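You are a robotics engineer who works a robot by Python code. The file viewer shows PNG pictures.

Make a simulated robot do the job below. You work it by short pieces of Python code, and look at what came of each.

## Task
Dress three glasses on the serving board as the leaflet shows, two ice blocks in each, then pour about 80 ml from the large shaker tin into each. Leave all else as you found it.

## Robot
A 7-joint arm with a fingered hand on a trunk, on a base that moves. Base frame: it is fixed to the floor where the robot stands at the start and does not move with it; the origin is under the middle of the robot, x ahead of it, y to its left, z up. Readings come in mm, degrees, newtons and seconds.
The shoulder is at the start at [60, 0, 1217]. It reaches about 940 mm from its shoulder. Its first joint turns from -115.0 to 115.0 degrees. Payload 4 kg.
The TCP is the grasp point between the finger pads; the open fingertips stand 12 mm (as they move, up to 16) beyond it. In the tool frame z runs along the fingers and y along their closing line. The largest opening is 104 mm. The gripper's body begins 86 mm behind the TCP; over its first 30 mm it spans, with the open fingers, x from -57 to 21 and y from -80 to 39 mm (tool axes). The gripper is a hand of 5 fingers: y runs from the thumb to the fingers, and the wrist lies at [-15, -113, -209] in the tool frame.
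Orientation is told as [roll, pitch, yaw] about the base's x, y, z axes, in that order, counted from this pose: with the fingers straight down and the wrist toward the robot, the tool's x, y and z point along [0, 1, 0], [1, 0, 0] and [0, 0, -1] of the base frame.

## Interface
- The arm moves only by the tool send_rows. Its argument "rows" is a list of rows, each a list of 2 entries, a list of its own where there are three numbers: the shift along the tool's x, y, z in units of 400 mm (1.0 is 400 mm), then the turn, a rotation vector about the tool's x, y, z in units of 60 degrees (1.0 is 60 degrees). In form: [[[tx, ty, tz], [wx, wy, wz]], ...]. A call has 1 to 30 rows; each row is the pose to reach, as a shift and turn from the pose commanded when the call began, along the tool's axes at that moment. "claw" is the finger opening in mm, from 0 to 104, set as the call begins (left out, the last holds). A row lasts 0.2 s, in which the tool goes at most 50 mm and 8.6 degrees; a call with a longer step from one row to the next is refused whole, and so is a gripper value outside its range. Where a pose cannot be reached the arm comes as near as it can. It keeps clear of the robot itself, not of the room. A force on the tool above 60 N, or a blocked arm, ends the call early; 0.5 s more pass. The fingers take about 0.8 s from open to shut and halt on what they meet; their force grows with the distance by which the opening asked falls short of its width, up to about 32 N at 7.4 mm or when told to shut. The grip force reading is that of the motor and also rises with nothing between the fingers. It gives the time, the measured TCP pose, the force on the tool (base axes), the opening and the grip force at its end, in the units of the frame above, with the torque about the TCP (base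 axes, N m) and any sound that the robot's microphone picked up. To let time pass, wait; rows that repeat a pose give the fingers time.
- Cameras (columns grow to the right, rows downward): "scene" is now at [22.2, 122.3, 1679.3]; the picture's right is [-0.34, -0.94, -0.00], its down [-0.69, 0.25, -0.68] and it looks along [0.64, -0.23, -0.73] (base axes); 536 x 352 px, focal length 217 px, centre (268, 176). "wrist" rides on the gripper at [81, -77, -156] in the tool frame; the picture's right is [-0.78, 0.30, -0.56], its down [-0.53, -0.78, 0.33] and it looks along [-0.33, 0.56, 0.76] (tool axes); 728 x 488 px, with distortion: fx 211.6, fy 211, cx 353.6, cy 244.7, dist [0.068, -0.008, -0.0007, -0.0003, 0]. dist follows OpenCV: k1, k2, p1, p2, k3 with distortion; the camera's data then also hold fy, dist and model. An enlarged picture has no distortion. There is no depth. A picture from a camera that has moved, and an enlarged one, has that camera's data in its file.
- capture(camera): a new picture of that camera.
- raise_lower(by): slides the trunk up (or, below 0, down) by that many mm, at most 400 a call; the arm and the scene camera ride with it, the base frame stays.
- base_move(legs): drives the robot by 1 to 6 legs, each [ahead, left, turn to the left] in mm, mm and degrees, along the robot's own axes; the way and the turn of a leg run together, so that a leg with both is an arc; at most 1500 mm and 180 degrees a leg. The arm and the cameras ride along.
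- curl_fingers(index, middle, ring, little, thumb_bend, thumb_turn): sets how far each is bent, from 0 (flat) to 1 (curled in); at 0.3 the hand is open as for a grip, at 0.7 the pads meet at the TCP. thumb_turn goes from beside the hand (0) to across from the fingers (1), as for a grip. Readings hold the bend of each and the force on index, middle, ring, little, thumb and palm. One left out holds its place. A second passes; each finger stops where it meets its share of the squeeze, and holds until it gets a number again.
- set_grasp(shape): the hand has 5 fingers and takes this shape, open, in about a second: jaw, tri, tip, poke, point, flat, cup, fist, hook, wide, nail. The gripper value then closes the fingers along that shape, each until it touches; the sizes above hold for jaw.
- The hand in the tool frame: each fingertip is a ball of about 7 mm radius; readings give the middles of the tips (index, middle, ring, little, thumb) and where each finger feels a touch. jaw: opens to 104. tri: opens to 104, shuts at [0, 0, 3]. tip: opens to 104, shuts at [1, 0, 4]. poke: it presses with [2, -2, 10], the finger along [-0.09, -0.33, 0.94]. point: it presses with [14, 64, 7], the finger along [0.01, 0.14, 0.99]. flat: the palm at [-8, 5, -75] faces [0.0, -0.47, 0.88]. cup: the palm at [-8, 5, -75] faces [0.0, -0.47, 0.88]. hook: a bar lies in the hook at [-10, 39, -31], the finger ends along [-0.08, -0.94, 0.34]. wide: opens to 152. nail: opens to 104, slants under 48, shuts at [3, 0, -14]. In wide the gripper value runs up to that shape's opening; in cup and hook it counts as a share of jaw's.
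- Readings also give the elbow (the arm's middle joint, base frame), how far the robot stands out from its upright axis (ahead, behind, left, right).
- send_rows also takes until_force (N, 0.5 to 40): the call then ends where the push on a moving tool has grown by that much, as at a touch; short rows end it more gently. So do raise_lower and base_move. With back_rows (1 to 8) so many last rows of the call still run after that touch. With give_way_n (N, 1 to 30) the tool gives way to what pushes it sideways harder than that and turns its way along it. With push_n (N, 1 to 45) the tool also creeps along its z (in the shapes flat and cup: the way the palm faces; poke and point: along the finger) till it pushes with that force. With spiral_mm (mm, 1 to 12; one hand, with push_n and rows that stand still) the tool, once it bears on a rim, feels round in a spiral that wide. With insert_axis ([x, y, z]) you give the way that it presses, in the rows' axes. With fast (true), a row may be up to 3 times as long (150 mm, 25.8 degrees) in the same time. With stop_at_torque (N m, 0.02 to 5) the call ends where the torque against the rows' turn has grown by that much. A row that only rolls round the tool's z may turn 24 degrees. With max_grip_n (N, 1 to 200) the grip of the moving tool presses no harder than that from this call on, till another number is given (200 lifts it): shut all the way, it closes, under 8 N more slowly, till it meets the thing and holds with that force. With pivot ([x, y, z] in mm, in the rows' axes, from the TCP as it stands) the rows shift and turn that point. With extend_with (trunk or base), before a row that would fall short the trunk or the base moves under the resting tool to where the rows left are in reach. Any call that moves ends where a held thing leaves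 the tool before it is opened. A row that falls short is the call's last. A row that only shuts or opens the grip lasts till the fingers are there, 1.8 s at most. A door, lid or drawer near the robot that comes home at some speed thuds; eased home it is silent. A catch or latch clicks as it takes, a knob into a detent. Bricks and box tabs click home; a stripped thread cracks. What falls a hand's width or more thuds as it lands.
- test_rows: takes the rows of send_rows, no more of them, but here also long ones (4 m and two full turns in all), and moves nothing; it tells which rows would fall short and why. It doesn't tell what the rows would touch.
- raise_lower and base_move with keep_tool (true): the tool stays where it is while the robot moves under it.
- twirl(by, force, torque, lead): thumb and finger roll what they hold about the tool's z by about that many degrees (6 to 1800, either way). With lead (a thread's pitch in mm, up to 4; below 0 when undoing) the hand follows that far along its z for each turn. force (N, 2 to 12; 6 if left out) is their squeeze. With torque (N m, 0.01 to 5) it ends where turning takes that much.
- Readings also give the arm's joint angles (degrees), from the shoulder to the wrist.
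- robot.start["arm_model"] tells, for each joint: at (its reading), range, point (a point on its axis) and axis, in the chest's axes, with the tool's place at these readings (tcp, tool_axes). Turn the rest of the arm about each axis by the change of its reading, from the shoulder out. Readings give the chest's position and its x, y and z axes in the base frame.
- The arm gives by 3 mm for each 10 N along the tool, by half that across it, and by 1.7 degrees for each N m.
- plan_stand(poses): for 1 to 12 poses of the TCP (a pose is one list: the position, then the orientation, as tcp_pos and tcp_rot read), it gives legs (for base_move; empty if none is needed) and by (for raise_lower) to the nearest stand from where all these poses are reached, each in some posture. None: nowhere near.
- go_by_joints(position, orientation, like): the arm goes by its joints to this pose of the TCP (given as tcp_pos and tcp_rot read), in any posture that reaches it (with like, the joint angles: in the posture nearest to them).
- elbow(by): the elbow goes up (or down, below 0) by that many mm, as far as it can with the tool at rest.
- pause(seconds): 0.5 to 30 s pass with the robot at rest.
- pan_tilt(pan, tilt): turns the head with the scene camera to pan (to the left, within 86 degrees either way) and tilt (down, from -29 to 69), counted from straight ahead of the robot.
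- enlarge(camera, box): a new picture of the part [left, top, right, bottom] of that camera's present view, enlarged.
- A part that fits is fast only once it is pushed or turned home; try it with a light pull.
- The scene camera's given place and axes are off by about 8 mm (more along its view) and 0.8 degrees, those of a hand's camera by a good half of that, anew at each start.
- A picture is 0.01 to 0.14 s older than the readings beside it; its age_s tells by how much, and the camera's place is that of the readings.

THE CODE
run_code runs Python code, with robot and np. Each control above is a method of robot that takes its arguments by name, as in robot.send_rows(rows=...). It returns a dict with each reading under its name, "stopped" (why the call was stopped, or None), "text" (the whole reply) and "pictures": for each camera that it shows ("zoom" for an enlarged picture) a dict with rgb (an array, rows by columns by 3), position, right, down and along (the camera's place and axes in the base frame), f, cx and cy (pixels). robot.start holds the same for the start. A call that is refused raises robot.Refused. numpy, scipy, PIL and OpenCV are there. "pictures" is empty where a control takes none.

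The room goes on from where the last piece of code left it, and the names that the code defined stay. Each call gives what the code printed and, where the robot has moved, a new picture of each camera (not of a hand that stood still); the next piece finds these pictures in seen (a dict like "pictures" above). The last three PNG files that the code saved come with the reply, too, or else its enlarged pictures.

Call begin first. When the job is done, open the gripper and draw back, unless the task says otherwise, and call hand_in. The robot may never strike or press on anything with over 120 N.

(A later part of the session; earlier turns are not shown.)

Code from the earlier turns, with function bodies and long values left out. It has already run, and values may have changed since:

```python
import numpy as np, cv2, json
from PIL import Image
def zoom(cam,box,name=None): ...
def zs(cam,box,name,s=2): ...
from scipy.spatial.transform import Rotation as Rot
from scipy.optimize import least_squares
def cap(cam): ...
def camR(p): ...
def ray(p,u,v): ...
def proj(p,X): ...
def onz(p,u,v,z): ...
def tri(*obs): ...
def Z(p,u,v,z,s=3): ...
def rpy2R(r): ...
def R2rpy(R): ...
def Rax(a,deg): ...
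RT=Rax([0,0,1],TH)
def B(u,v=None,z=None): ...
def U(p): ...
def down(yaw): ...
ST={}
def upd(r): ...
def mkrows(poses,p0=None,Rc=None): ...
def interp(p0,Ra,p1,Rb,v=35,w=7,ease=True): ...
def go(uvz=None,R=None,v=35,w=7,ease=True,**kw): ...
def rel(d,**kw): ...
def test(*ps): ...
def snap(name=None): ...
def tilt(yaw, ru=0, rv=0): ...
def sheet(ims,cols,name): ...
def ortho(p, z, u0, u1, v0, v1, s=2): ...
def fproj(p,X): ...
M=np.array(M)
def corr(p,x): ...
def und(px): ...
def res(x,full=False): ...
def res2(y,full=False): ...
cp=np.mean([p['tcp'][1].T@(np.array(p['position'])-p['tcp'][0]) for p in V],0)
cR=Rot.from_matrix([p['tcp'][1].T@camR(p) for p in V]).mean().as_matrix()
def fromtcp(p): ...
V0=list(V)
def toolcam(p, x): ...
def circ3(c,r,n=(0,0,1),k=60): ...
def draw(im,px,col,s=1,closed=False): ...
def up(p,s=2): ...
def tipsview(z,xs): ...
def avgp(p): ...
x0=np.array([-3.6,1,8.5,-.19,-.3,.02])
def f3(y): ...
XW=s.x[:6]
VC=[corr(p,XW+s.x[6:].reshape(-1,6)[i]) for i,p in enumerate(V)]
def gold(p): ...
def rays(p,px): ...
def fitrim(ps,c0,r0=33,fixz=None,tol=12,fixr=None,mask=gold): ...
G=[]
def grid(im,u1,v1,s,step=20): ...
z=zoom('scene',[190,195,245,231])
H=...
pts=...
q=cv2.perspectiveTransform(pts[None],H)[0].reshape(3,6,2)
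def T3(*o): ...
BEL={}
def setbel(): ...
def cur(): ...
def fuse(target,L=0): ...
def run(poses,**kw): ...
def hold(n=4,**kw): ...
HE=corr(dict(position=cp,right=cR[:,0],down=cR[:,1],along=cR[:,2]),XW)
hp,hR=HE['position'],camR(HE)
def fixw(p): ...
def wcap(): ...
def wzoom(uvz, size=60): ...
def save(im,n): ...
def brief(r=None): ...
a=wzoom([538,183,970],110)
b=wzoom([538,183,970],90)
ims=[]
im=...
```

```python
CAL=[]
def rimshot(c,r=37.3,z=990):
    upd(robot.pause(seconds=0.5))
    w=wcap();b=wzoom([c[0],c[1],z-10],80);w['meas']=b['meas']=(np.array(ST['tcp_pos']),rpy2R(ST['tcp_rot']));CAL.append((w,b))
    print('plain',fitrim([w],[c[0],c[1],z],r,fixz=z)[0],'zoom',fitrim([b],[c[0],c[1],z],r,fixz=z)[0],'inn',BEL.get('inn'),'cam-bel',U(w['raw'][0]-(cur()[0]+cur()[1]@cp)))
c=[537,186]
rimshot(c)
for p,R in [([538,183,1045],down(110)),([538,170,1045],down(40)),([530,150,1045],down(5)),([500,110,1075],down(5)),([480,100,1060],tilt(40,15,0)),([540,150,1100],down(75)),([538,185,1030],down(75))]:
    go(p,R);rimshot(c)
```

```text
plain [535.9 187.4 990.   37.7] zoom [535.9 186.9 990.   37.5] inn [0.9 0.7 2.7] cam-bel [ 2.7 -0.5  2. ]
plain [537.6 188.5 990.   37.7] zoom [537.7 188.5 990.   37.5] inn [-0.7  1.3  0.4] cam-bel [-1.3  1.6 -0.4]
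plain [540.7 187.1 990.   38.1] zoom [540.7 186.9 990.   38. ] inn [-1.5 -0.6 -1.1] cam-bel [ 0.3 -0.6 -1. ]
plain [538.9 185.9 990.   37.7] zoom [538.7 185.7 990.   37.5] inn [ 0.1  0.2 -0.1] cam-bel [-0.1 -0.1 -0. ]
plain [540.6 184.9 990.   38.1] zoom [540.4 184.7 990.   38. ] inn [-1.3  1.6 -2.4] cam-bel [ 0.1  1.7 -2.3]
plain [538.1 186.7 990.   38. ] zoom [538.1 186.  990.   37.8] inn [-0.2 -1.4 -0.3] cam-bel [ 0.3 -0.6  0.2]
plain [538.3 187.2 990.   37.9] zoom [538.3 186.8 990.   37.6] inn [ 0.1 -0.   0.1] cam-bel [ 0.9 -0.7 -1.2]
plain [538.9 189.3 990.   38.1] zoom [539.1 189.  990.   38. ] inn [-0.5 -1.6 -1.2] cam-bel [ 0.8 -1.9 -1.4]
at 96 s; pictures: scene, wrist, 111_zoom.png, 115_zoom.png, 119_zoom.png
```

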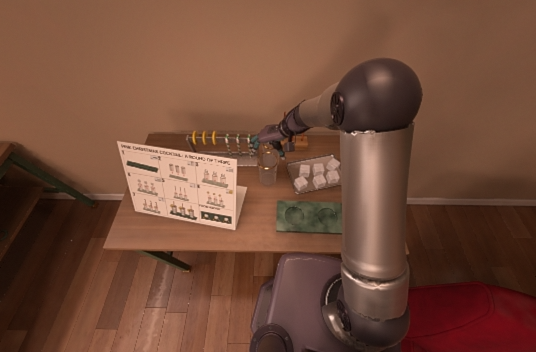

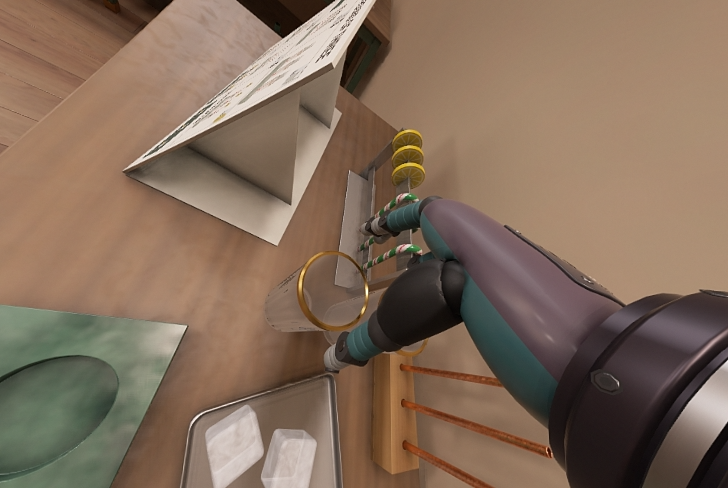

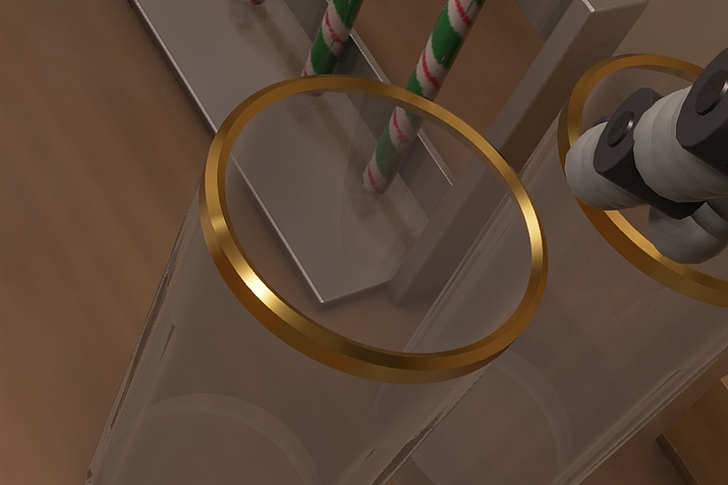

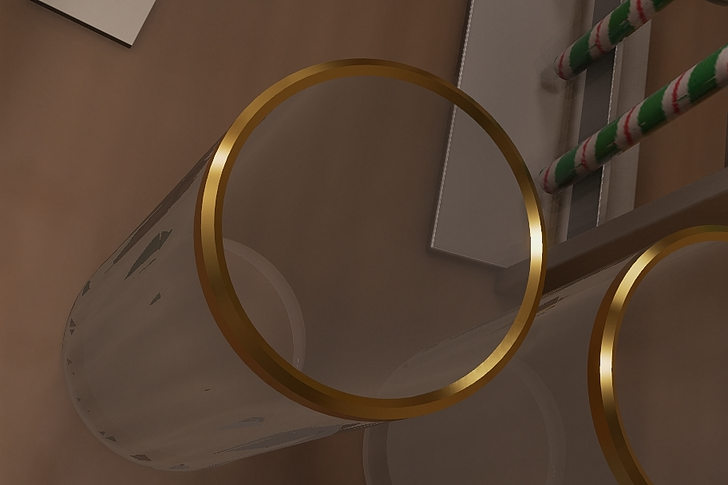

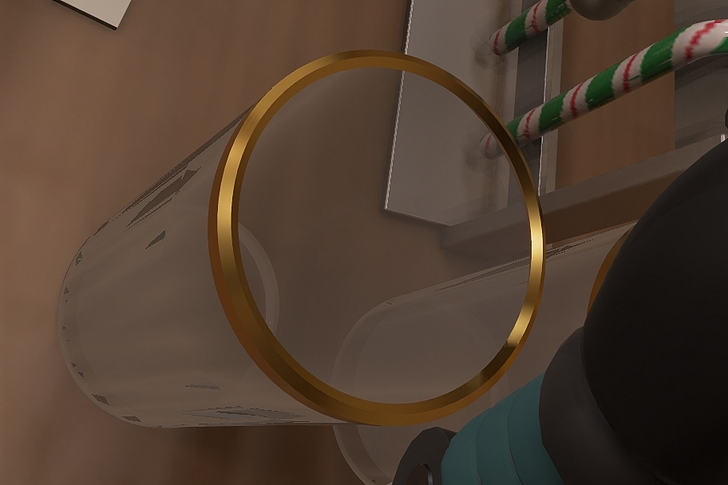

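```python
def src(p,mode):
    q=dict(p)
    A=(np.array(p['raw'][0]),p['raw'][1]); t,R=p['meas'];Bm=(t+R@cp,R@cR); t,R=p['tcp'];C=(t+R@cp,R@cR)
    w=np.array(mode,float);w/=w.sum()
    q['position']=w[0]*A[0]+w[1]*Bm[0]+w[2]*C[0];q['right'],q['down'],q['along']=Rot.from_matrix([A[1],Bm[1],C[1]]).mean(weights=w).as_matrix().T
    return q
PC=[]
for w,b in CAL:
    x=fitrim([b],[538,187,990],37.6,fixr=37.6)[0]; PC.append(hR.T@(b['tcp'][1].T@(B(x[:3])-b['tcp'][0])-hp))  # rim centre in camera frame
for mode in ([1,0,0],[0,1,0],[0,0,1],[1,1,0],[1,1,1],[2,1,0]):
    X=[]
    for (w,b),pc in zip(CAL,PC):
        q=corr(src(b,mode),XW);X.append(U(q['position']+camR(q)@pc))
    X=np.array(X);print(mode,X.mean(0),X.std(0).round(2).tolist())
    if mode in([1,0,0],[1,1,0]):print(X)
```

```text
[1, 0, 0] [538.4 186.4 990.6] [0.88, 1.36, 0.91]
[[539.2 186.5 991.9]
 [537.3 189.1 989.4]
 [538.7 186.5 991.3]
 [539.2 185.3 990.1]
 [539.2 186.1 990.4]
 [536.7 184.  991.5]
 [538.4 186.9 989.1]
 [538.4 187.  990.8]]
[0, 1, 0] [537.7 186.9 990.9] [0.85, 1.27, 0.72]
[0, 0, 1] [538.  186.6 991.2] [1.04, 1.31, 1.23]
[1, 1, 0] [538.1 186.7 990.7] [0.81, 1.29, 0.76]
[[538.2 187.  991.6]
 [537.2 189.3 989.8]
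 [538.4 186.5 991.6]
 [539.2 185.6 989.9]
 [538.6 185.9 990.6]
 [536.4 184.7 991.6]
 [538.3 187.1 989.9]
 [538.  187.2 991. ]]
[1, 1, 1] [538.  186.6 990.9] [0.8, 1.26, 0.79]
[2, 1, 0] [538.2 186.6 990.7] [0.82, 1.31, 0.8]
at 96 s; pictures: none, as the robot has not moved
```

```python
V=[avgp(p) for p in V0]
CQ=[src(b,[1,1,0]) for w,b in CAL]
# rim pixel rays from the early wide views
def rimrays(p,g,n=60):
    yy,xx=np.nonzero(gold(p));px=np.c_[xx,yy];o,d=rays(p,px);o,d=U(o),U(d)
    X=o+d*((g[2]-o[2])/d[:,2])[:,None];w=X[:,:2]-g[:2];nn=np.linalg.norm(w,axis=1);k=(d[:,:2]*w).sum(1)/nn/d[:,2]
    ok=abs((nn-g[3])/np.sqrt(1+k*k))<4
    return px[ok]
RO=[]
for i,p in enumerate(VC):
    for gi,g in enumerate(G):
        px=rimrays(p,g)
        if len(px)>250 and np.linalg.norm(U(p['position'])-g[:3])<480:
            x=fitrim([p],g[:3],37.6,fixz=990.5)[0]; print(i,gi,len(px),x)
            RO.append((i,gi,camR(p).T@(B(x[:3])-p['position'])))
```

```text
1 0 1912 [538.5 183.  990.5  37.6]
1 1 993 [631.3 169.6 990.5  37.5]
2 0 703 [537.5 182.8 990.5  37.5]
2 1 502 [631.2 169.6 990.5  37.9]
3 0 440 [537.7 183.8 990.5  37.4]
3 1 355 [631.5 170.6 990.5  38.1]
3 2 391 [ 714.  -254.7  990.5   38. ]
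4 2 394 [ 713.5 -256.1  990.5   38.8]
5 0 304 [537.8 183.2 990.5  37.4]
7 2 369 [ 710.7 -252.8  990.5   37.4]
8 0 965 [538.4 184.9 990.5  37.7]
8 1 1010 [633.7 171.5 990.5  38. ]
8 2 265 [ 712.5 -253.4  990.5   37.7]
9 0 820 [538.1 183.9 990.5  37.9]
9 1 423 [631.6 170.1 990.5  38. ]
at 96 s; pictures: none, as the robot has not moved
```

```python
OB=[(q,0,pc) for q,pc in zip(CQ,PC)]
for i,gi,_ in RO:
    p=VC[i];x=fitrim([p],G[gi][:3],37.6,fixr=37.6)[0];OB.append((V[i],gi,camR(p).T@(B(x[:3])-p['position'])))
def f4(y,pr=False):
    x=y[:6];gs=y[6:12].reshape(3,2);z,r=y[12:14];out=[]
    for q,gi,pc in OB:
        q=corr(q,x);X=camR(q).T@(B(*gs[gi],z)-q['position']);d=pc*r/37.6;n=d/np.linalg.norm(d);e=X-d;al=e@n
        sa=0.006*np.linalg.norm(d)*(1 if 'meas' in q else 3)
        out+=list((e-al*n)/0.8)+[al/sa]
        if pr: print(gi,U(camR(q)@(e-al*n)),round(al,1))
    return np.r_[out,(x-x0)/np.array([3,3,4,.5,.5,.5]),res(x)[:len(M)]*0.15]
s=least_squares(f4,np.r_[XW,np.array([g[:2] for g in G]).ravel(),990,37.6],loss='soft_l1')
print(np.round(s.x,2).tolist());f4(s.x,True);XW2=s.x[:6]
print(np.sqrt(np.diag(np.linalg.inv(s.jac.T@s.jac))).round(2).tolist(),np.median(abs(res(XW2))),np.median(abs(res(XW))))
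print(ST['robot x, y, heading'],ST['chest position'])
z=zoom('wrist',[300,190,480,390]);save(tipsview(z,[(XW,(255,0,0)),(XW2,(0,255,0))]),'a.png')
```

```text
[-6.29, 3.18, 7.62, 0.06, -0.01, 0.06, 538.27, 186.46, 633.76, 173.16, 715.37, -257.0, 987.39, 38.16]
0 [-0.3  0.  -0.2] 0.5
0 [ 0.9 -1.5 -0.6] -2.2
0 [-0.2  0.4 -0.1] 0.5
0 [ 0.1  0.6 -0.1] -1.5
0 [-0. -0. -0.] -1.1
0 [0.3 0.  0.2] 1.2
0 [ 0.2 -0.1  0. ] -2.1
0 [ 0. -0.  0.] 0.1
0 [-0.8  0.5 -0.2] 0.7
1 [-0.   0.2  0.1] 1.0
0 [-0.4 -0.2 -0.3] -0.4
1 [-0.1  0.4 -0. ] 5.1
0 [ 0.  -0.3 -0.2] -1.2
1 [ 0.2 -0.7 -0.4] 8.4
2 [-0.5 -0.8  0. ] 3.7
2 [ 0.1  1.6 -0.2] 19.6
0 [0.3 0.2 0.3] -0.7
2 [-0.3 -0.6  0.4] 1.0
0 [ 0.6 -0.4 -0.3] -1.5
1 [-0.1 -0.5 -0.3] 2.6
2 [0.4 0.2 0.1] 4.4
0 [-0.1  0.3  0.4] 4.8
1 [-0.   0.3  0.4] 8.2
[0.98, 0.83, 0.94, 0.11, 0.12, 0.1, 0.49, 0.5, 0.8, 0.8, 1.08, 1.12, 0.92, 0.16] 0.9567132126430803 1.0304847566511328
[-0.4, 2.2, -0.0] [1.4, 2.7, 1216.4]
at 96 s; pictures: a.png
```

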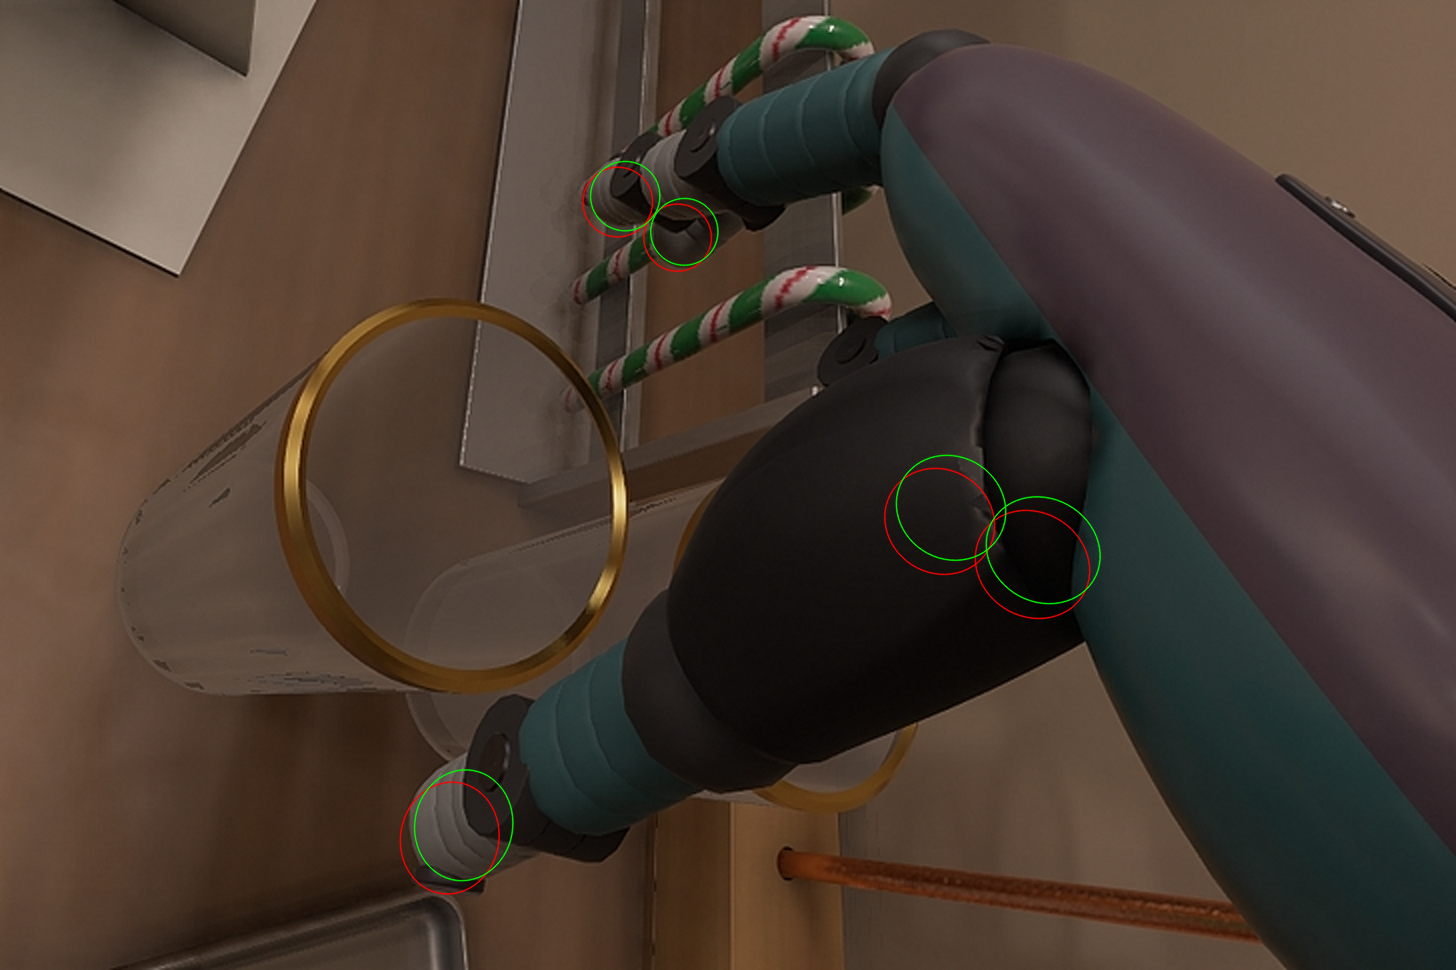

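```python
XW=XW2
HE=corr(dict(position=cp,right=cR[:,0],down=cR[:,1],along=cR[:,2]),XW); hp,hR=HE['position'],camR(HE)
VC=[corr(p,XW) for p in V]
def fixw(p):
    q=dict(p);q['raw']=(np.array(p['position']),camR(p));q['tcp']=cur();q['meas']=(np.array(ST['tcp_pos']),rpy2R(ST['tcp_rot']))
    q=corr(src(q,[1,1,0.7]),XW)
    Rt=camR(q)@hR.T;q['tool']=(q['position']-Rt@hp,Rt)
    return q
def predcam():
    p=dict(V0[0]);t,R=cur();p['position']=t+R@hp;p['right'],p['down'],p['along']=(R@hR).T;return p
def wzoom(uvz,size=60):
    p=predcam();X=B(uvz);c=fproj(p,X)[0];dpt=(X-p['position'])@p['along'];h=size*211/dpt
    b=[max(0,c[0]-h),max(0,c[1]-h*.67),min(728,c[0]+h),min(488,c[1]+h*.67)]
    return fixw(zoom('wrist',[int(round(a)) for a in b]))
RZ=987.4;RR=38.16
G=[np.array([538.3,186.5]),np.array([633.8,173.2]),np.array([715.4,-257.])]
sheet([grid(ortho(VC[i],863,290,440,-270,160,3)[0],440,160,3) for i in (1,4,7)],1,'b.png')
go([538.3,186.5,1005],down(75),v=15)
go([538.3,186.5,973],down(75),v=8,until_force=4);brief()
hold(8,claw=60,max_grip_n=18);brief();print(ST['text'])
a=wzoom([538,186,970],90);save(up(a),'a.png');print(fitrim([a],[538,186,RZ],RR,fixz=RZ),U(a['tool'][0]))
```

```text
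t 99.1 stop None uvz [540.  186.7 973.2] bel [538.6 186.5 973. ] rpyT [ 0.1 -0.2 75.2] F [-0.4, 0.1, -0.3] w 102.6 ff [0.0, 0.0, 0.1, 0.0, 0.0, 0.0] J [-27, 47, -4, 95, 65, 40, -116] elb [ 305.   41. 1459.] []
t 101.5 stop None uvz [540.1 186.4 973.1] bel [538.6 186.5 973. ] rpyT [ 0.  -0.1 75.2] F [-0.5, -1.8, 0.3] w 73.0 ff [8.0, 6.9, 0.1, 0.0, 16.0, 0.1] J [-27, 47, -4, 95, 65, 40, -116] elb [ 305.   41. 1459.] ['touch: [[8.4, 37.2, 3.0], [-7.7, 37.3, 4.2], -, -, [-0.1, -36.7, 2.9]]']
t: 101.5
tcp_pos: [479.0, 311.5, 973.1]
tcp_rot: [0.0, -0.1, 89.2]
ft_force: [-0.5, -1.8, 0.3]
mean force: [-0.22, -0.86, -0.16]
wrist_torque: [-0.03, 0.0, 0.01]
gripper_width: 73.0
finger_force: 18.5
shape: tri
bend: [0.42, 0.44, 1.0, 1.0, 0.42, 0.99]
finger forces: [8.0, 6.9, 0.1, 0.0, 16.0, 0.1]
fingertips: [[7.5, 43.3, 4.1], [-8.6, 41.7, 3.6], [-25.6, -5.0, -64.3], [-37.1, -6.9, -69.5], [0.3, -43.0, 3.4]]
touch: [[8.4, 37.2, 3.0], [-7.7, 37.3, 4.2], -, -, [-0.1, -36.7, 2.9]]
joint angles: [-27.4, 46.6, -4.1, 94.8, 64.8, 40.4, -116.2]
elbow: [285.9, 113.6, 1458.6]
joints allow a turn about the tool's z of: [360.0, -140.0]
trunk travel left (down, up): [-797.0, 193.0]
robot x, y, heading: [-0.4, 2.2, -0.0]
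stands out: [551.0, 276.0, 381.0, 276.0]
chest position: [1.5, 2.6, 1216.2]
chest axes: [[1.0, 0.0, -0.0016], [0.0, 1.0, -0.0014], [0.0016, 0.0014, 1.0]]
head pan, tilt: [15.0, 57.9]
(array([537.5, 187.8, 987.4,  37.8]), 1, np.float64(1.7713828770092903)) [539.7 186.  973. ]
at 102 s; pictures: scene, wrist, b.png, a.png
```

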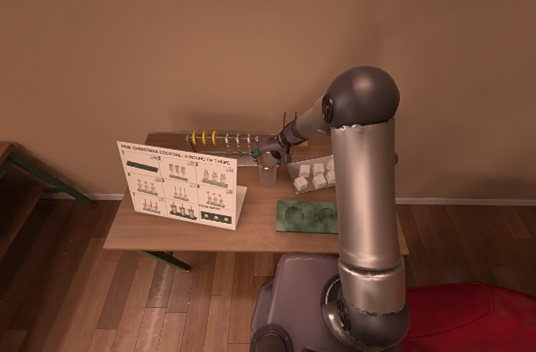

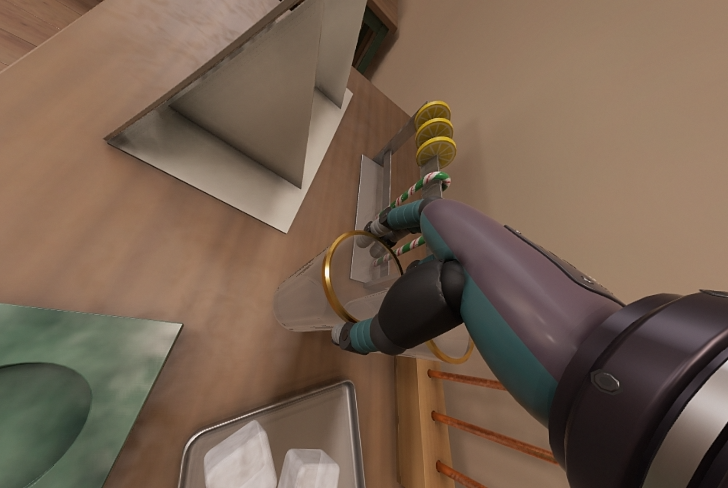

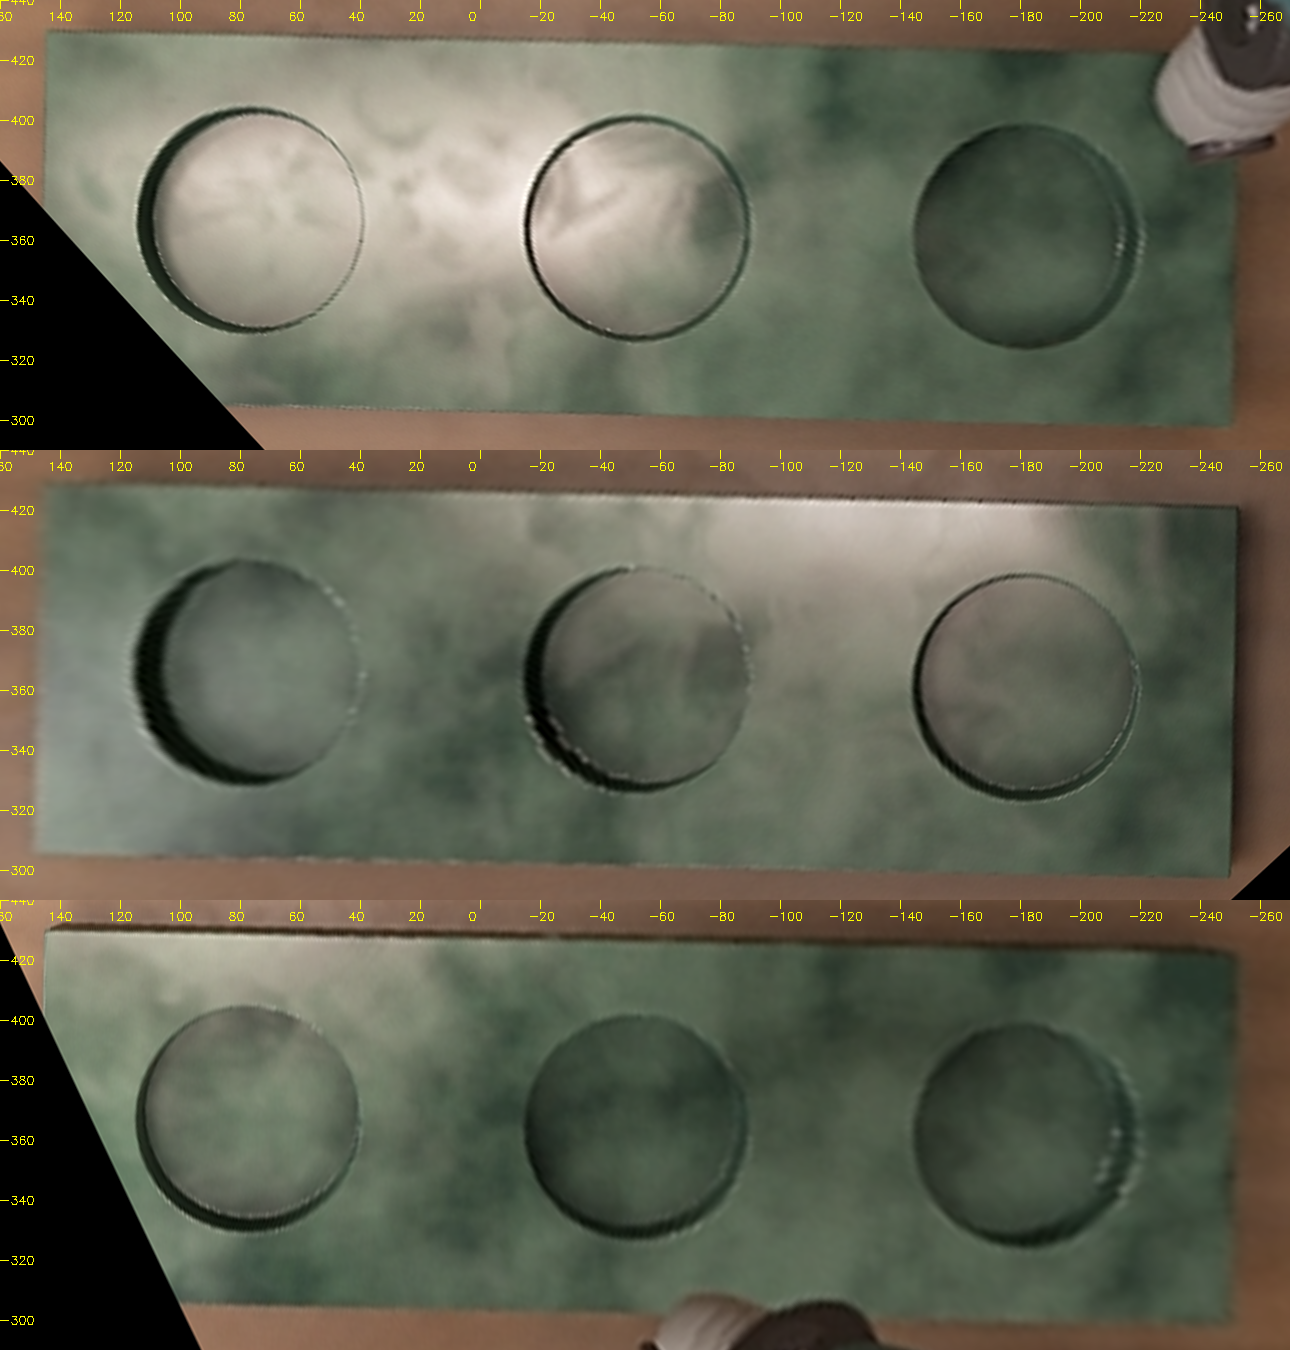

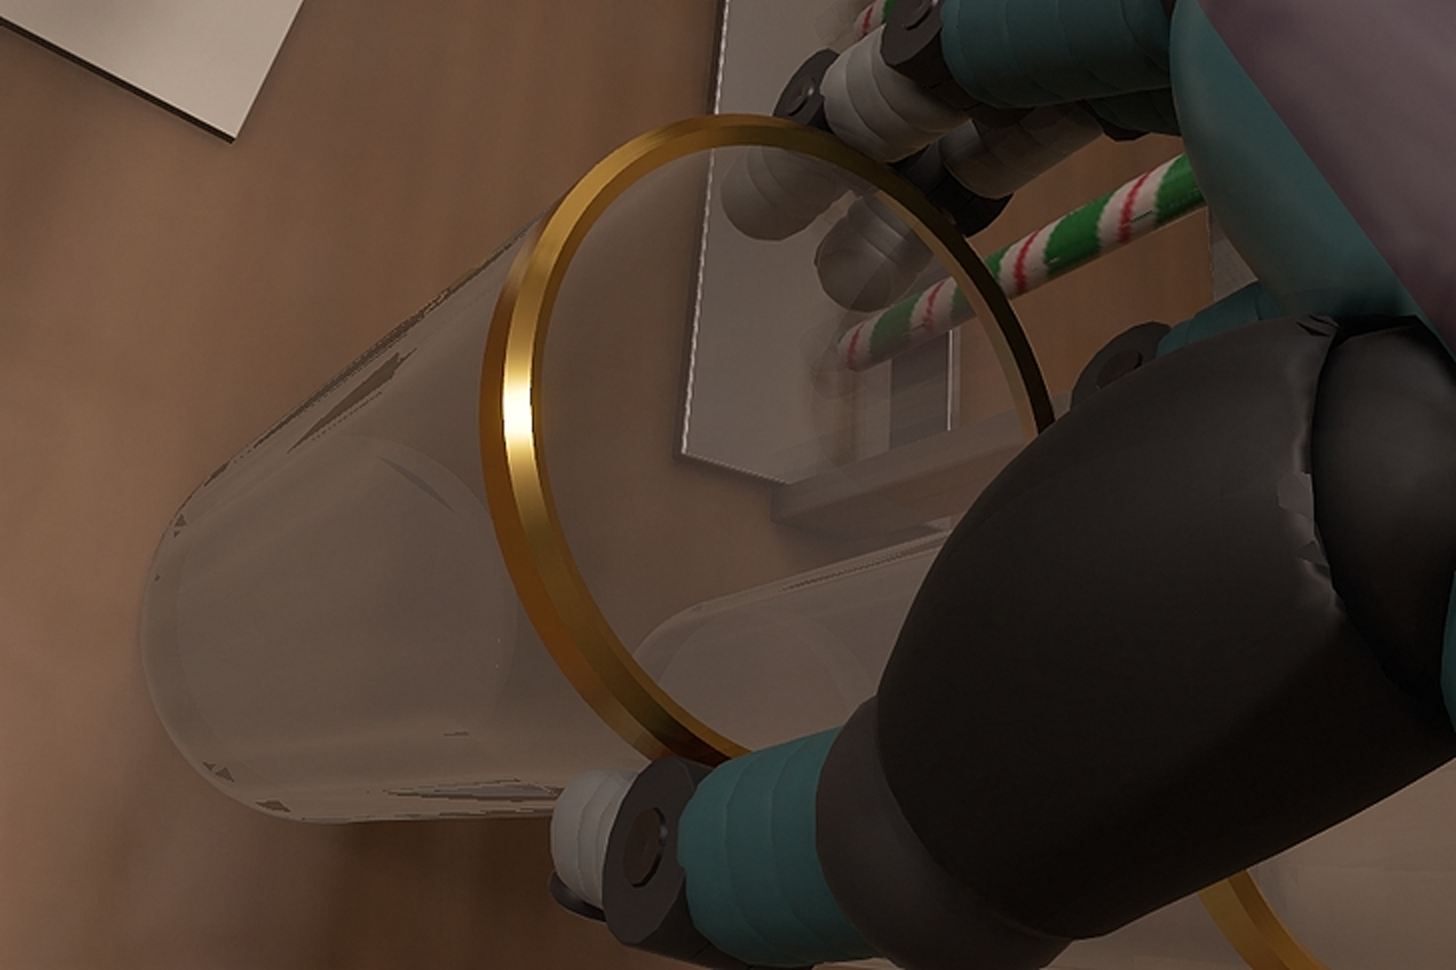

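```python
WELL=[np.array([367,76.5]),np.array([364.3,-52.5]),np.array([361.5,-181.3])]
rel([0,0,15],v=6);rel([0,0,40],v=15);upd(robot.pause(seconds=2));brief();print(ST['mean force'])
go([400,150,1030],down(75),v=25)
go([*WELL[1],1030],down(75),v=25);go([*WELL[1],1000],v=12);upd(robot.pause(seconds=0.5));brief()
def wellview(w,name):
    a=wzoom([*w,900],100);im=up(a);t,R=a['tool']
    draw(im,fproj(a,B(circ3([*w,863],37.6))),(255,0,0),2)
    draw(im,fproj(a,circ3(t+R@np.array([0,0,973-846]),34.5,R[:,2])),(0,255,0),2)
    draw(im,fproj(a,circ3(t+R@np.array([0,0,973-RZ]),RR,R[:,2])),(0,255,0),2)
    save(im,name);print('tool',U(t));return a
a=wellview(WELL[1],'a.png')
```

```text
t 106.2 stop None uvz [ 538.9  186.  1027.1] bel [ 538.5  186.6 1027.9] rpyT [-0.  -0.2 75.2] F [0.3, -0.1, -3.4] w 73.3 ff [8.4, 7.1, 0.0, 0.0, 15.5, 0.0] J [-30, 40, -8, 95, 61, 45, -109] elb [ 276.   49. 1482.] ['touch: [[7.7, 37.7, 4.1], [-7.9, 37.1, 3.5], -, -, [0.4, -37.1, 3.0]]']
[-0.26, 0.03, -3.58]
t 113.9 stop None uvz [ 363.7  -50.2 1001.5] bel [ 364.1  -52.  1000.4] rpyT [ 0.   0.1 74.7] F [-0.3, 0.3, -4.2] w 69.0 ff [8.2, 8.0, 0.1, 0.0, 15.7, 0.0] J [-1, 30, -17, 125, 58, 55, -150] elb [ 228.  -53. 1523.] ['touch: [[8.1, 38.2, 4.2], [-6.9, 36.7, 4.3], -, -, [1.7, -36.8, 2.6]]']
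tool [ 364.1  -51.4 1001.4]
at 114 s; pictures: scene, wrist, a.png
```

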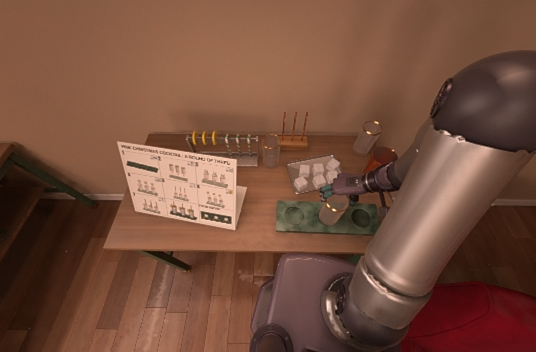

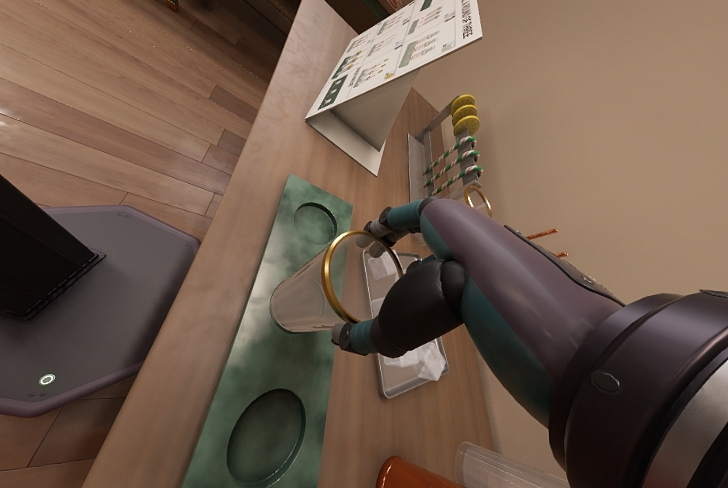

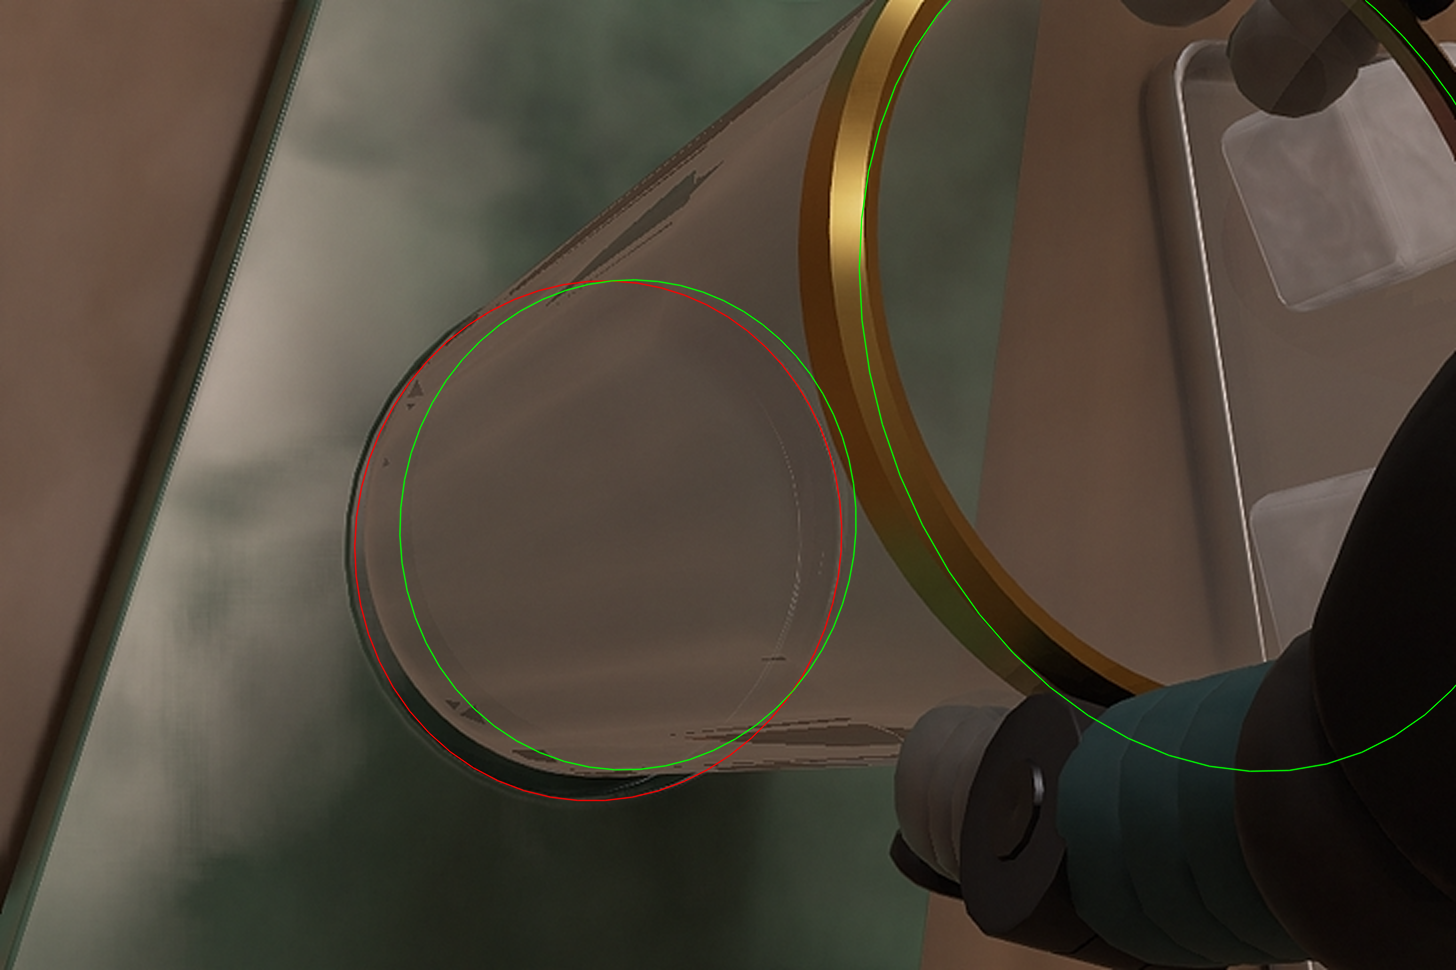

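```python
rel([4.2,-0.4,-6],v=5);a=wellview(WELL[1],'a.png')
rel([0,0,-22],v=2.5,ease=False,until_force=2.5);brief();print(ST['text'][:400]);a=wellview(WELL[1],'b.png')
```

```text
tool [368.1 -52.  995.2]
STOPPED stopped in row 7: the force on the tool changed by as much as was asked; the commanded pose now lies on the row's line, as far along as the tool got
t 116.8 stop stopped in row 7: the force on the tool changed by as much as was asked; the commanded pose now lies on the row's line, as far along as the tool got uvz [369.1 -51.7 983.3] bel [369.1 -51.7 983.3] rpyT [ 0.   0.1 74.7] F [0.6, -0.3, -4.5] w 69.3 ff [8.5, 8.3, 0.1, 0.0, 16.2, 0.0] J [0, 33, -15, 124, 60, 53, -152] elb [ 247.  -64. 1509.] ['touch: [[8.2, 38.9, 4.5], [-7.8, 37.3, 4.4], -, -, [1.1, -37.5, 3.2]]']
t: 116.8
tcp_pos: [370.6, 39.1, 983.3]
tcp_rot: [0.0, 0.1, 88.7]
ft_force: [0.6, -0.3, -4.5]
wrist_torque: [-0.01, -0.02, -0.01]
gripper_width: 69.3
finger_force: 18.3
shape: tri
bend: [0.42, 0.44, 1.0, 1.0, 0.45, 0.99]
finger forces: [8.5, 8.3, 0.1, 0.0, 16.2, 0.0]
fingertips: [[9.0, 41.9, 3.8], [-8.4, 40.8, 4.4], [-24.6, -3.3, -65.8], [-36.3, -5.3, -69.3], [-1.0, -40.9, 3.1]]
touch: [[8.2, 38.9,
tool [368.9 -52.3 983.6]
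at 117 s; pictures: scene, wrist, a.png, b.png
```

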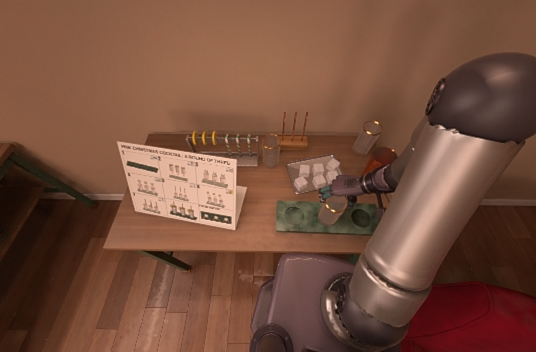

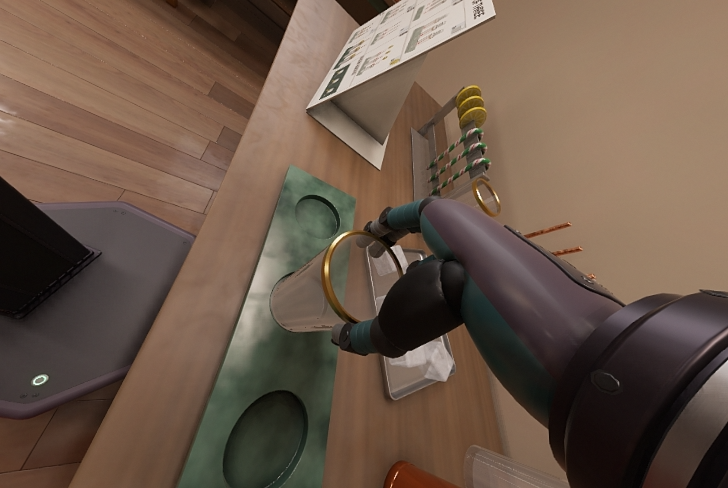

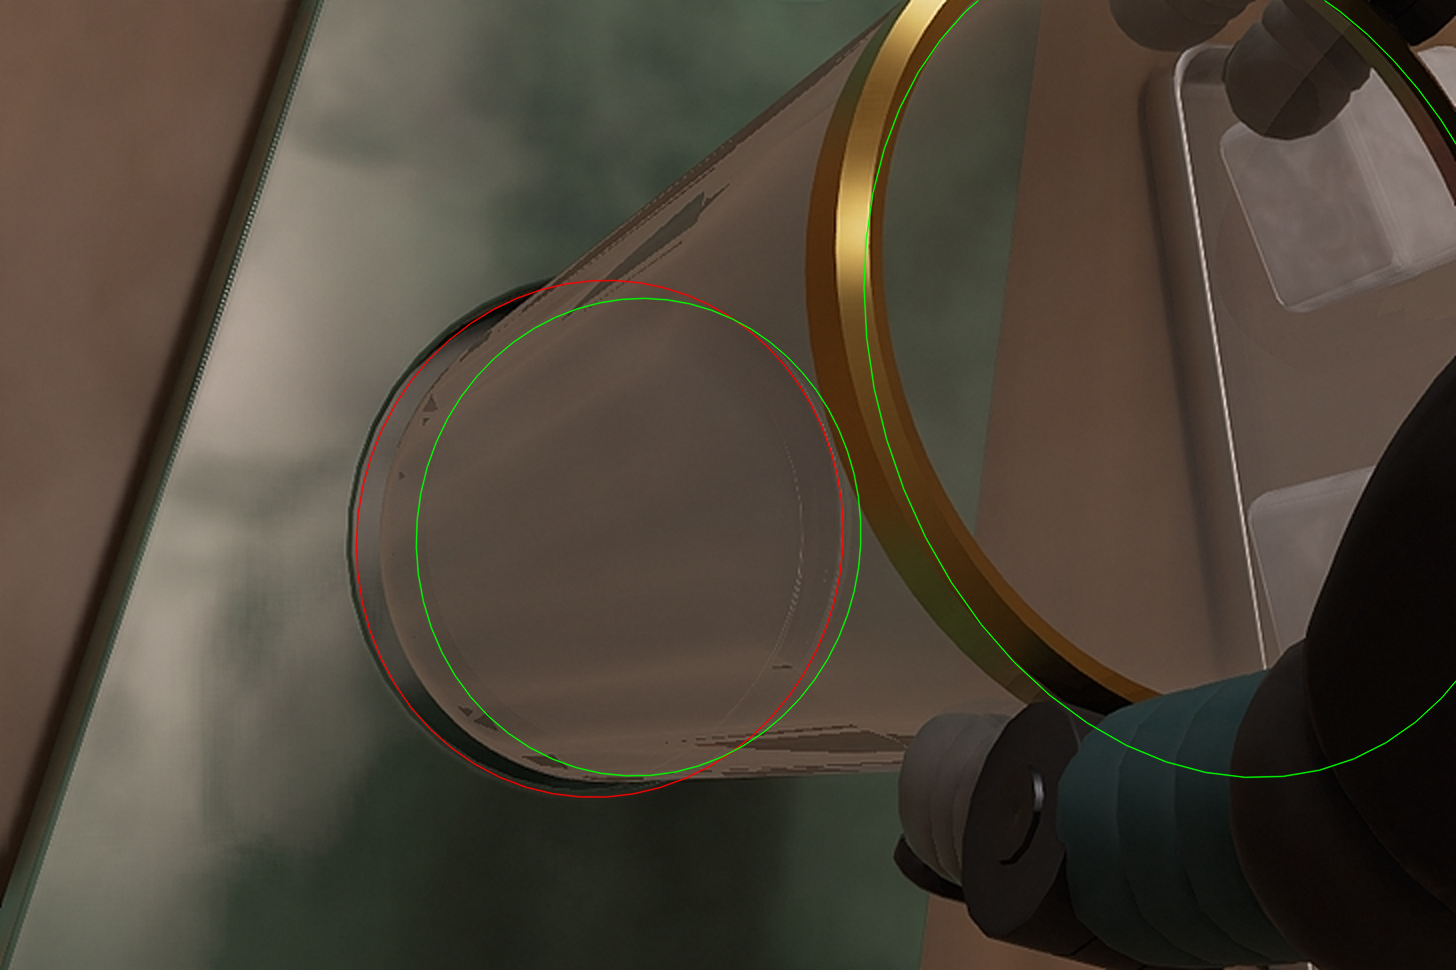

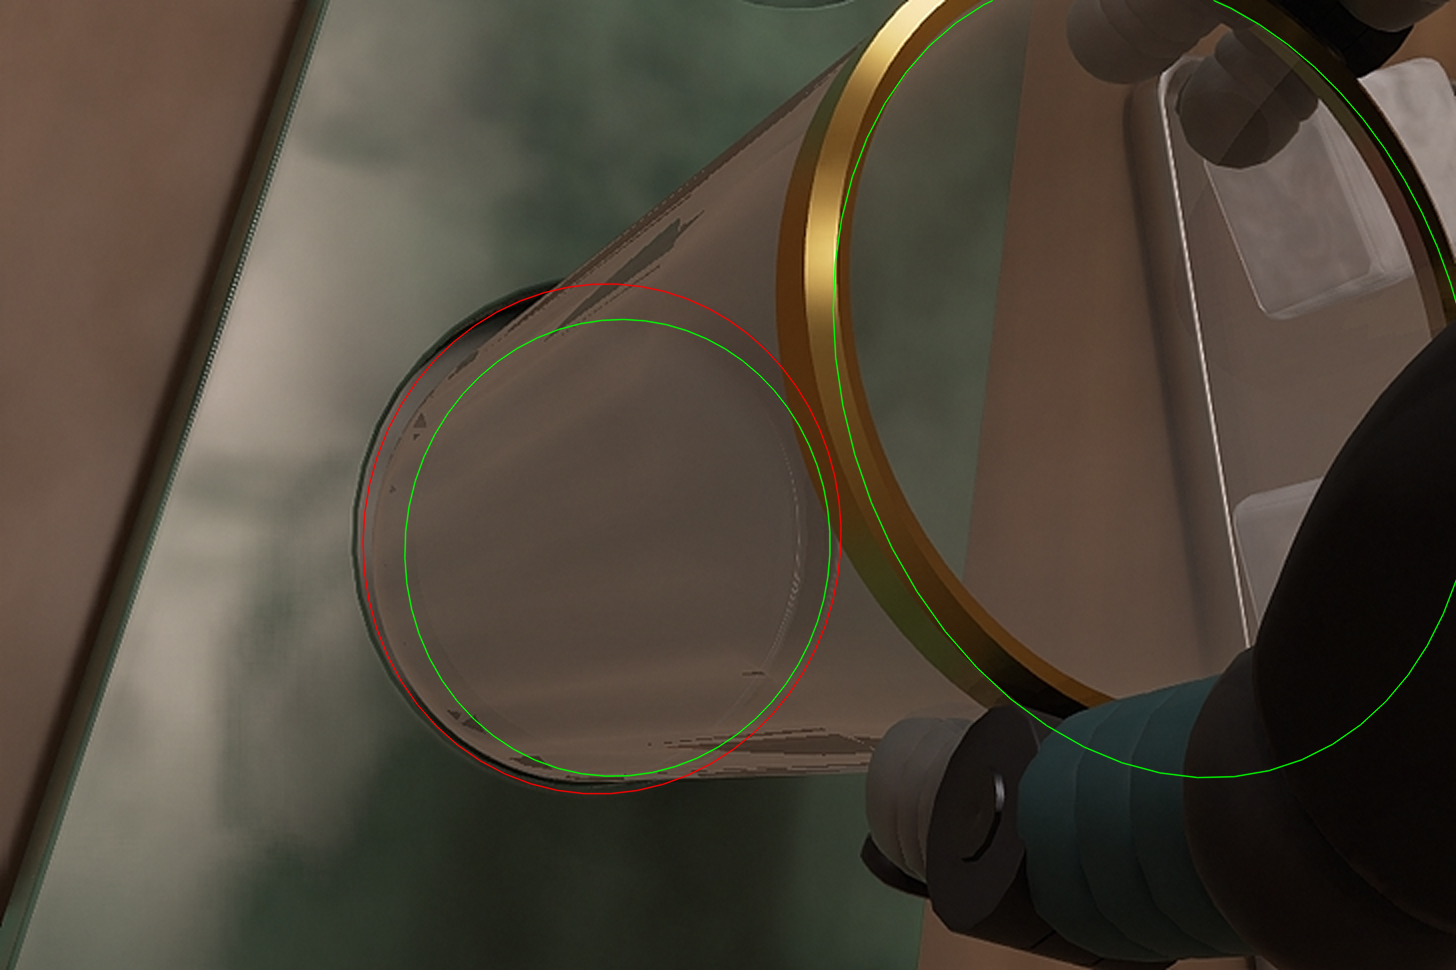

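```python
def wt(s=1):
    upd(robot.pause(seconds=s));return np.array(ST['mean force'])
print(wt())
for i in range(5):
    rel([0,0,-0.8]);f=wt();print(U(ST['tcp_pos']),U(f).round(2).tolist())
    if f[2]>-1.0:break
```

```text
[-0.2 -0.2 -3.7]
[368.  -53.  983.1] [0.12, -0.45, -1.78]
[368.  -53.  983.1] [0.19, -0.44, -1.83]
[367.7 -53.  982.8] [0.28, -1.01, 1.6]
at 122 s; pictures: scene, wrist
```

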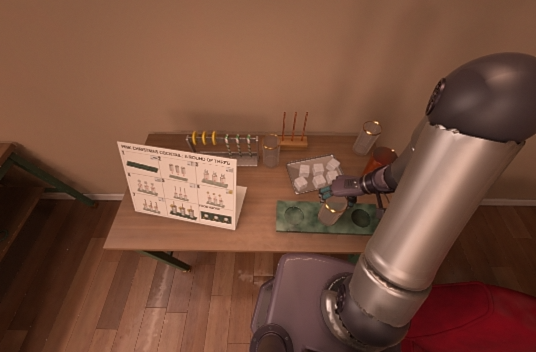

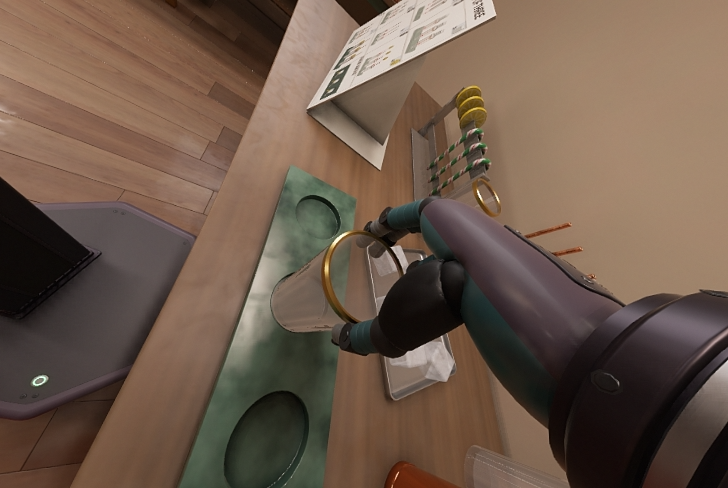

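```python
hold(4,claw=80);hold(4,claw=102);setbel();rel([0,0,60],v=15);brief()
a=wzoom([*WELL[1],930],120);print(fitrim([a],[*WELL[1],997],RR,fixr=RR),fitrim([a],[*WELL[1],997],RR,fixz=RZ+9.5));save(up(a),'a.png')
go([400,-20,1085],down(60));go([600,165,1085],down(10));go([*G[1],1035],down(10),v=15);upd(robot.pause(seconds=.5));brief()
a=wzoom([*G[1],970],110);print(fitrim([a],[*G[1],RZ],RR,fixz=RZ),U(a['tool'][0]));save(up(a),'b.png')
```

```text
t 127.6 stop None uvz [ 366.2  -52.8 1041.2] bel [ 366.6  -52.  1041.7] rpyT [ 0.   0.1 74.7] F [-0.2, 0.8, -0.1] w 102.8 ff [0.0, 0.0, 0.1, 0.1, 0.0, 0.1] J [-2, 23, -18, 124, 53, 58, -142] elb [ 194.  -41. 1537.] []
(array([366.6, -51.6, 997.5,  38.2]), 1, np.float64(1.314829434697074)) (array([366.8, -51.4, 996.9,  38.2]), 1, np.float64(1.3181093102717527))
t 134.5 stop None uvz [ 632.2  170.8 1033.5] bel [ 633.3  172.6 1034.6] rpyT [-0.   0.3  9.9] F [-0.5, -0.1, 0.9] w 102.8 ff [0.0, 0.0, 0.1, 0.0, 0.1, 0.1] J [-53, 45, -31, 91, 53, 16, -33] elb [ 250.  141. 1462.] []
(array([634.5, 171.3, 987.4,  39.7]), 1, np.float64(2.0100912776191)) [ 632.7  171.7 1033.9]
at 134 s; pictures: scene, wrist, a.png, b.png
```

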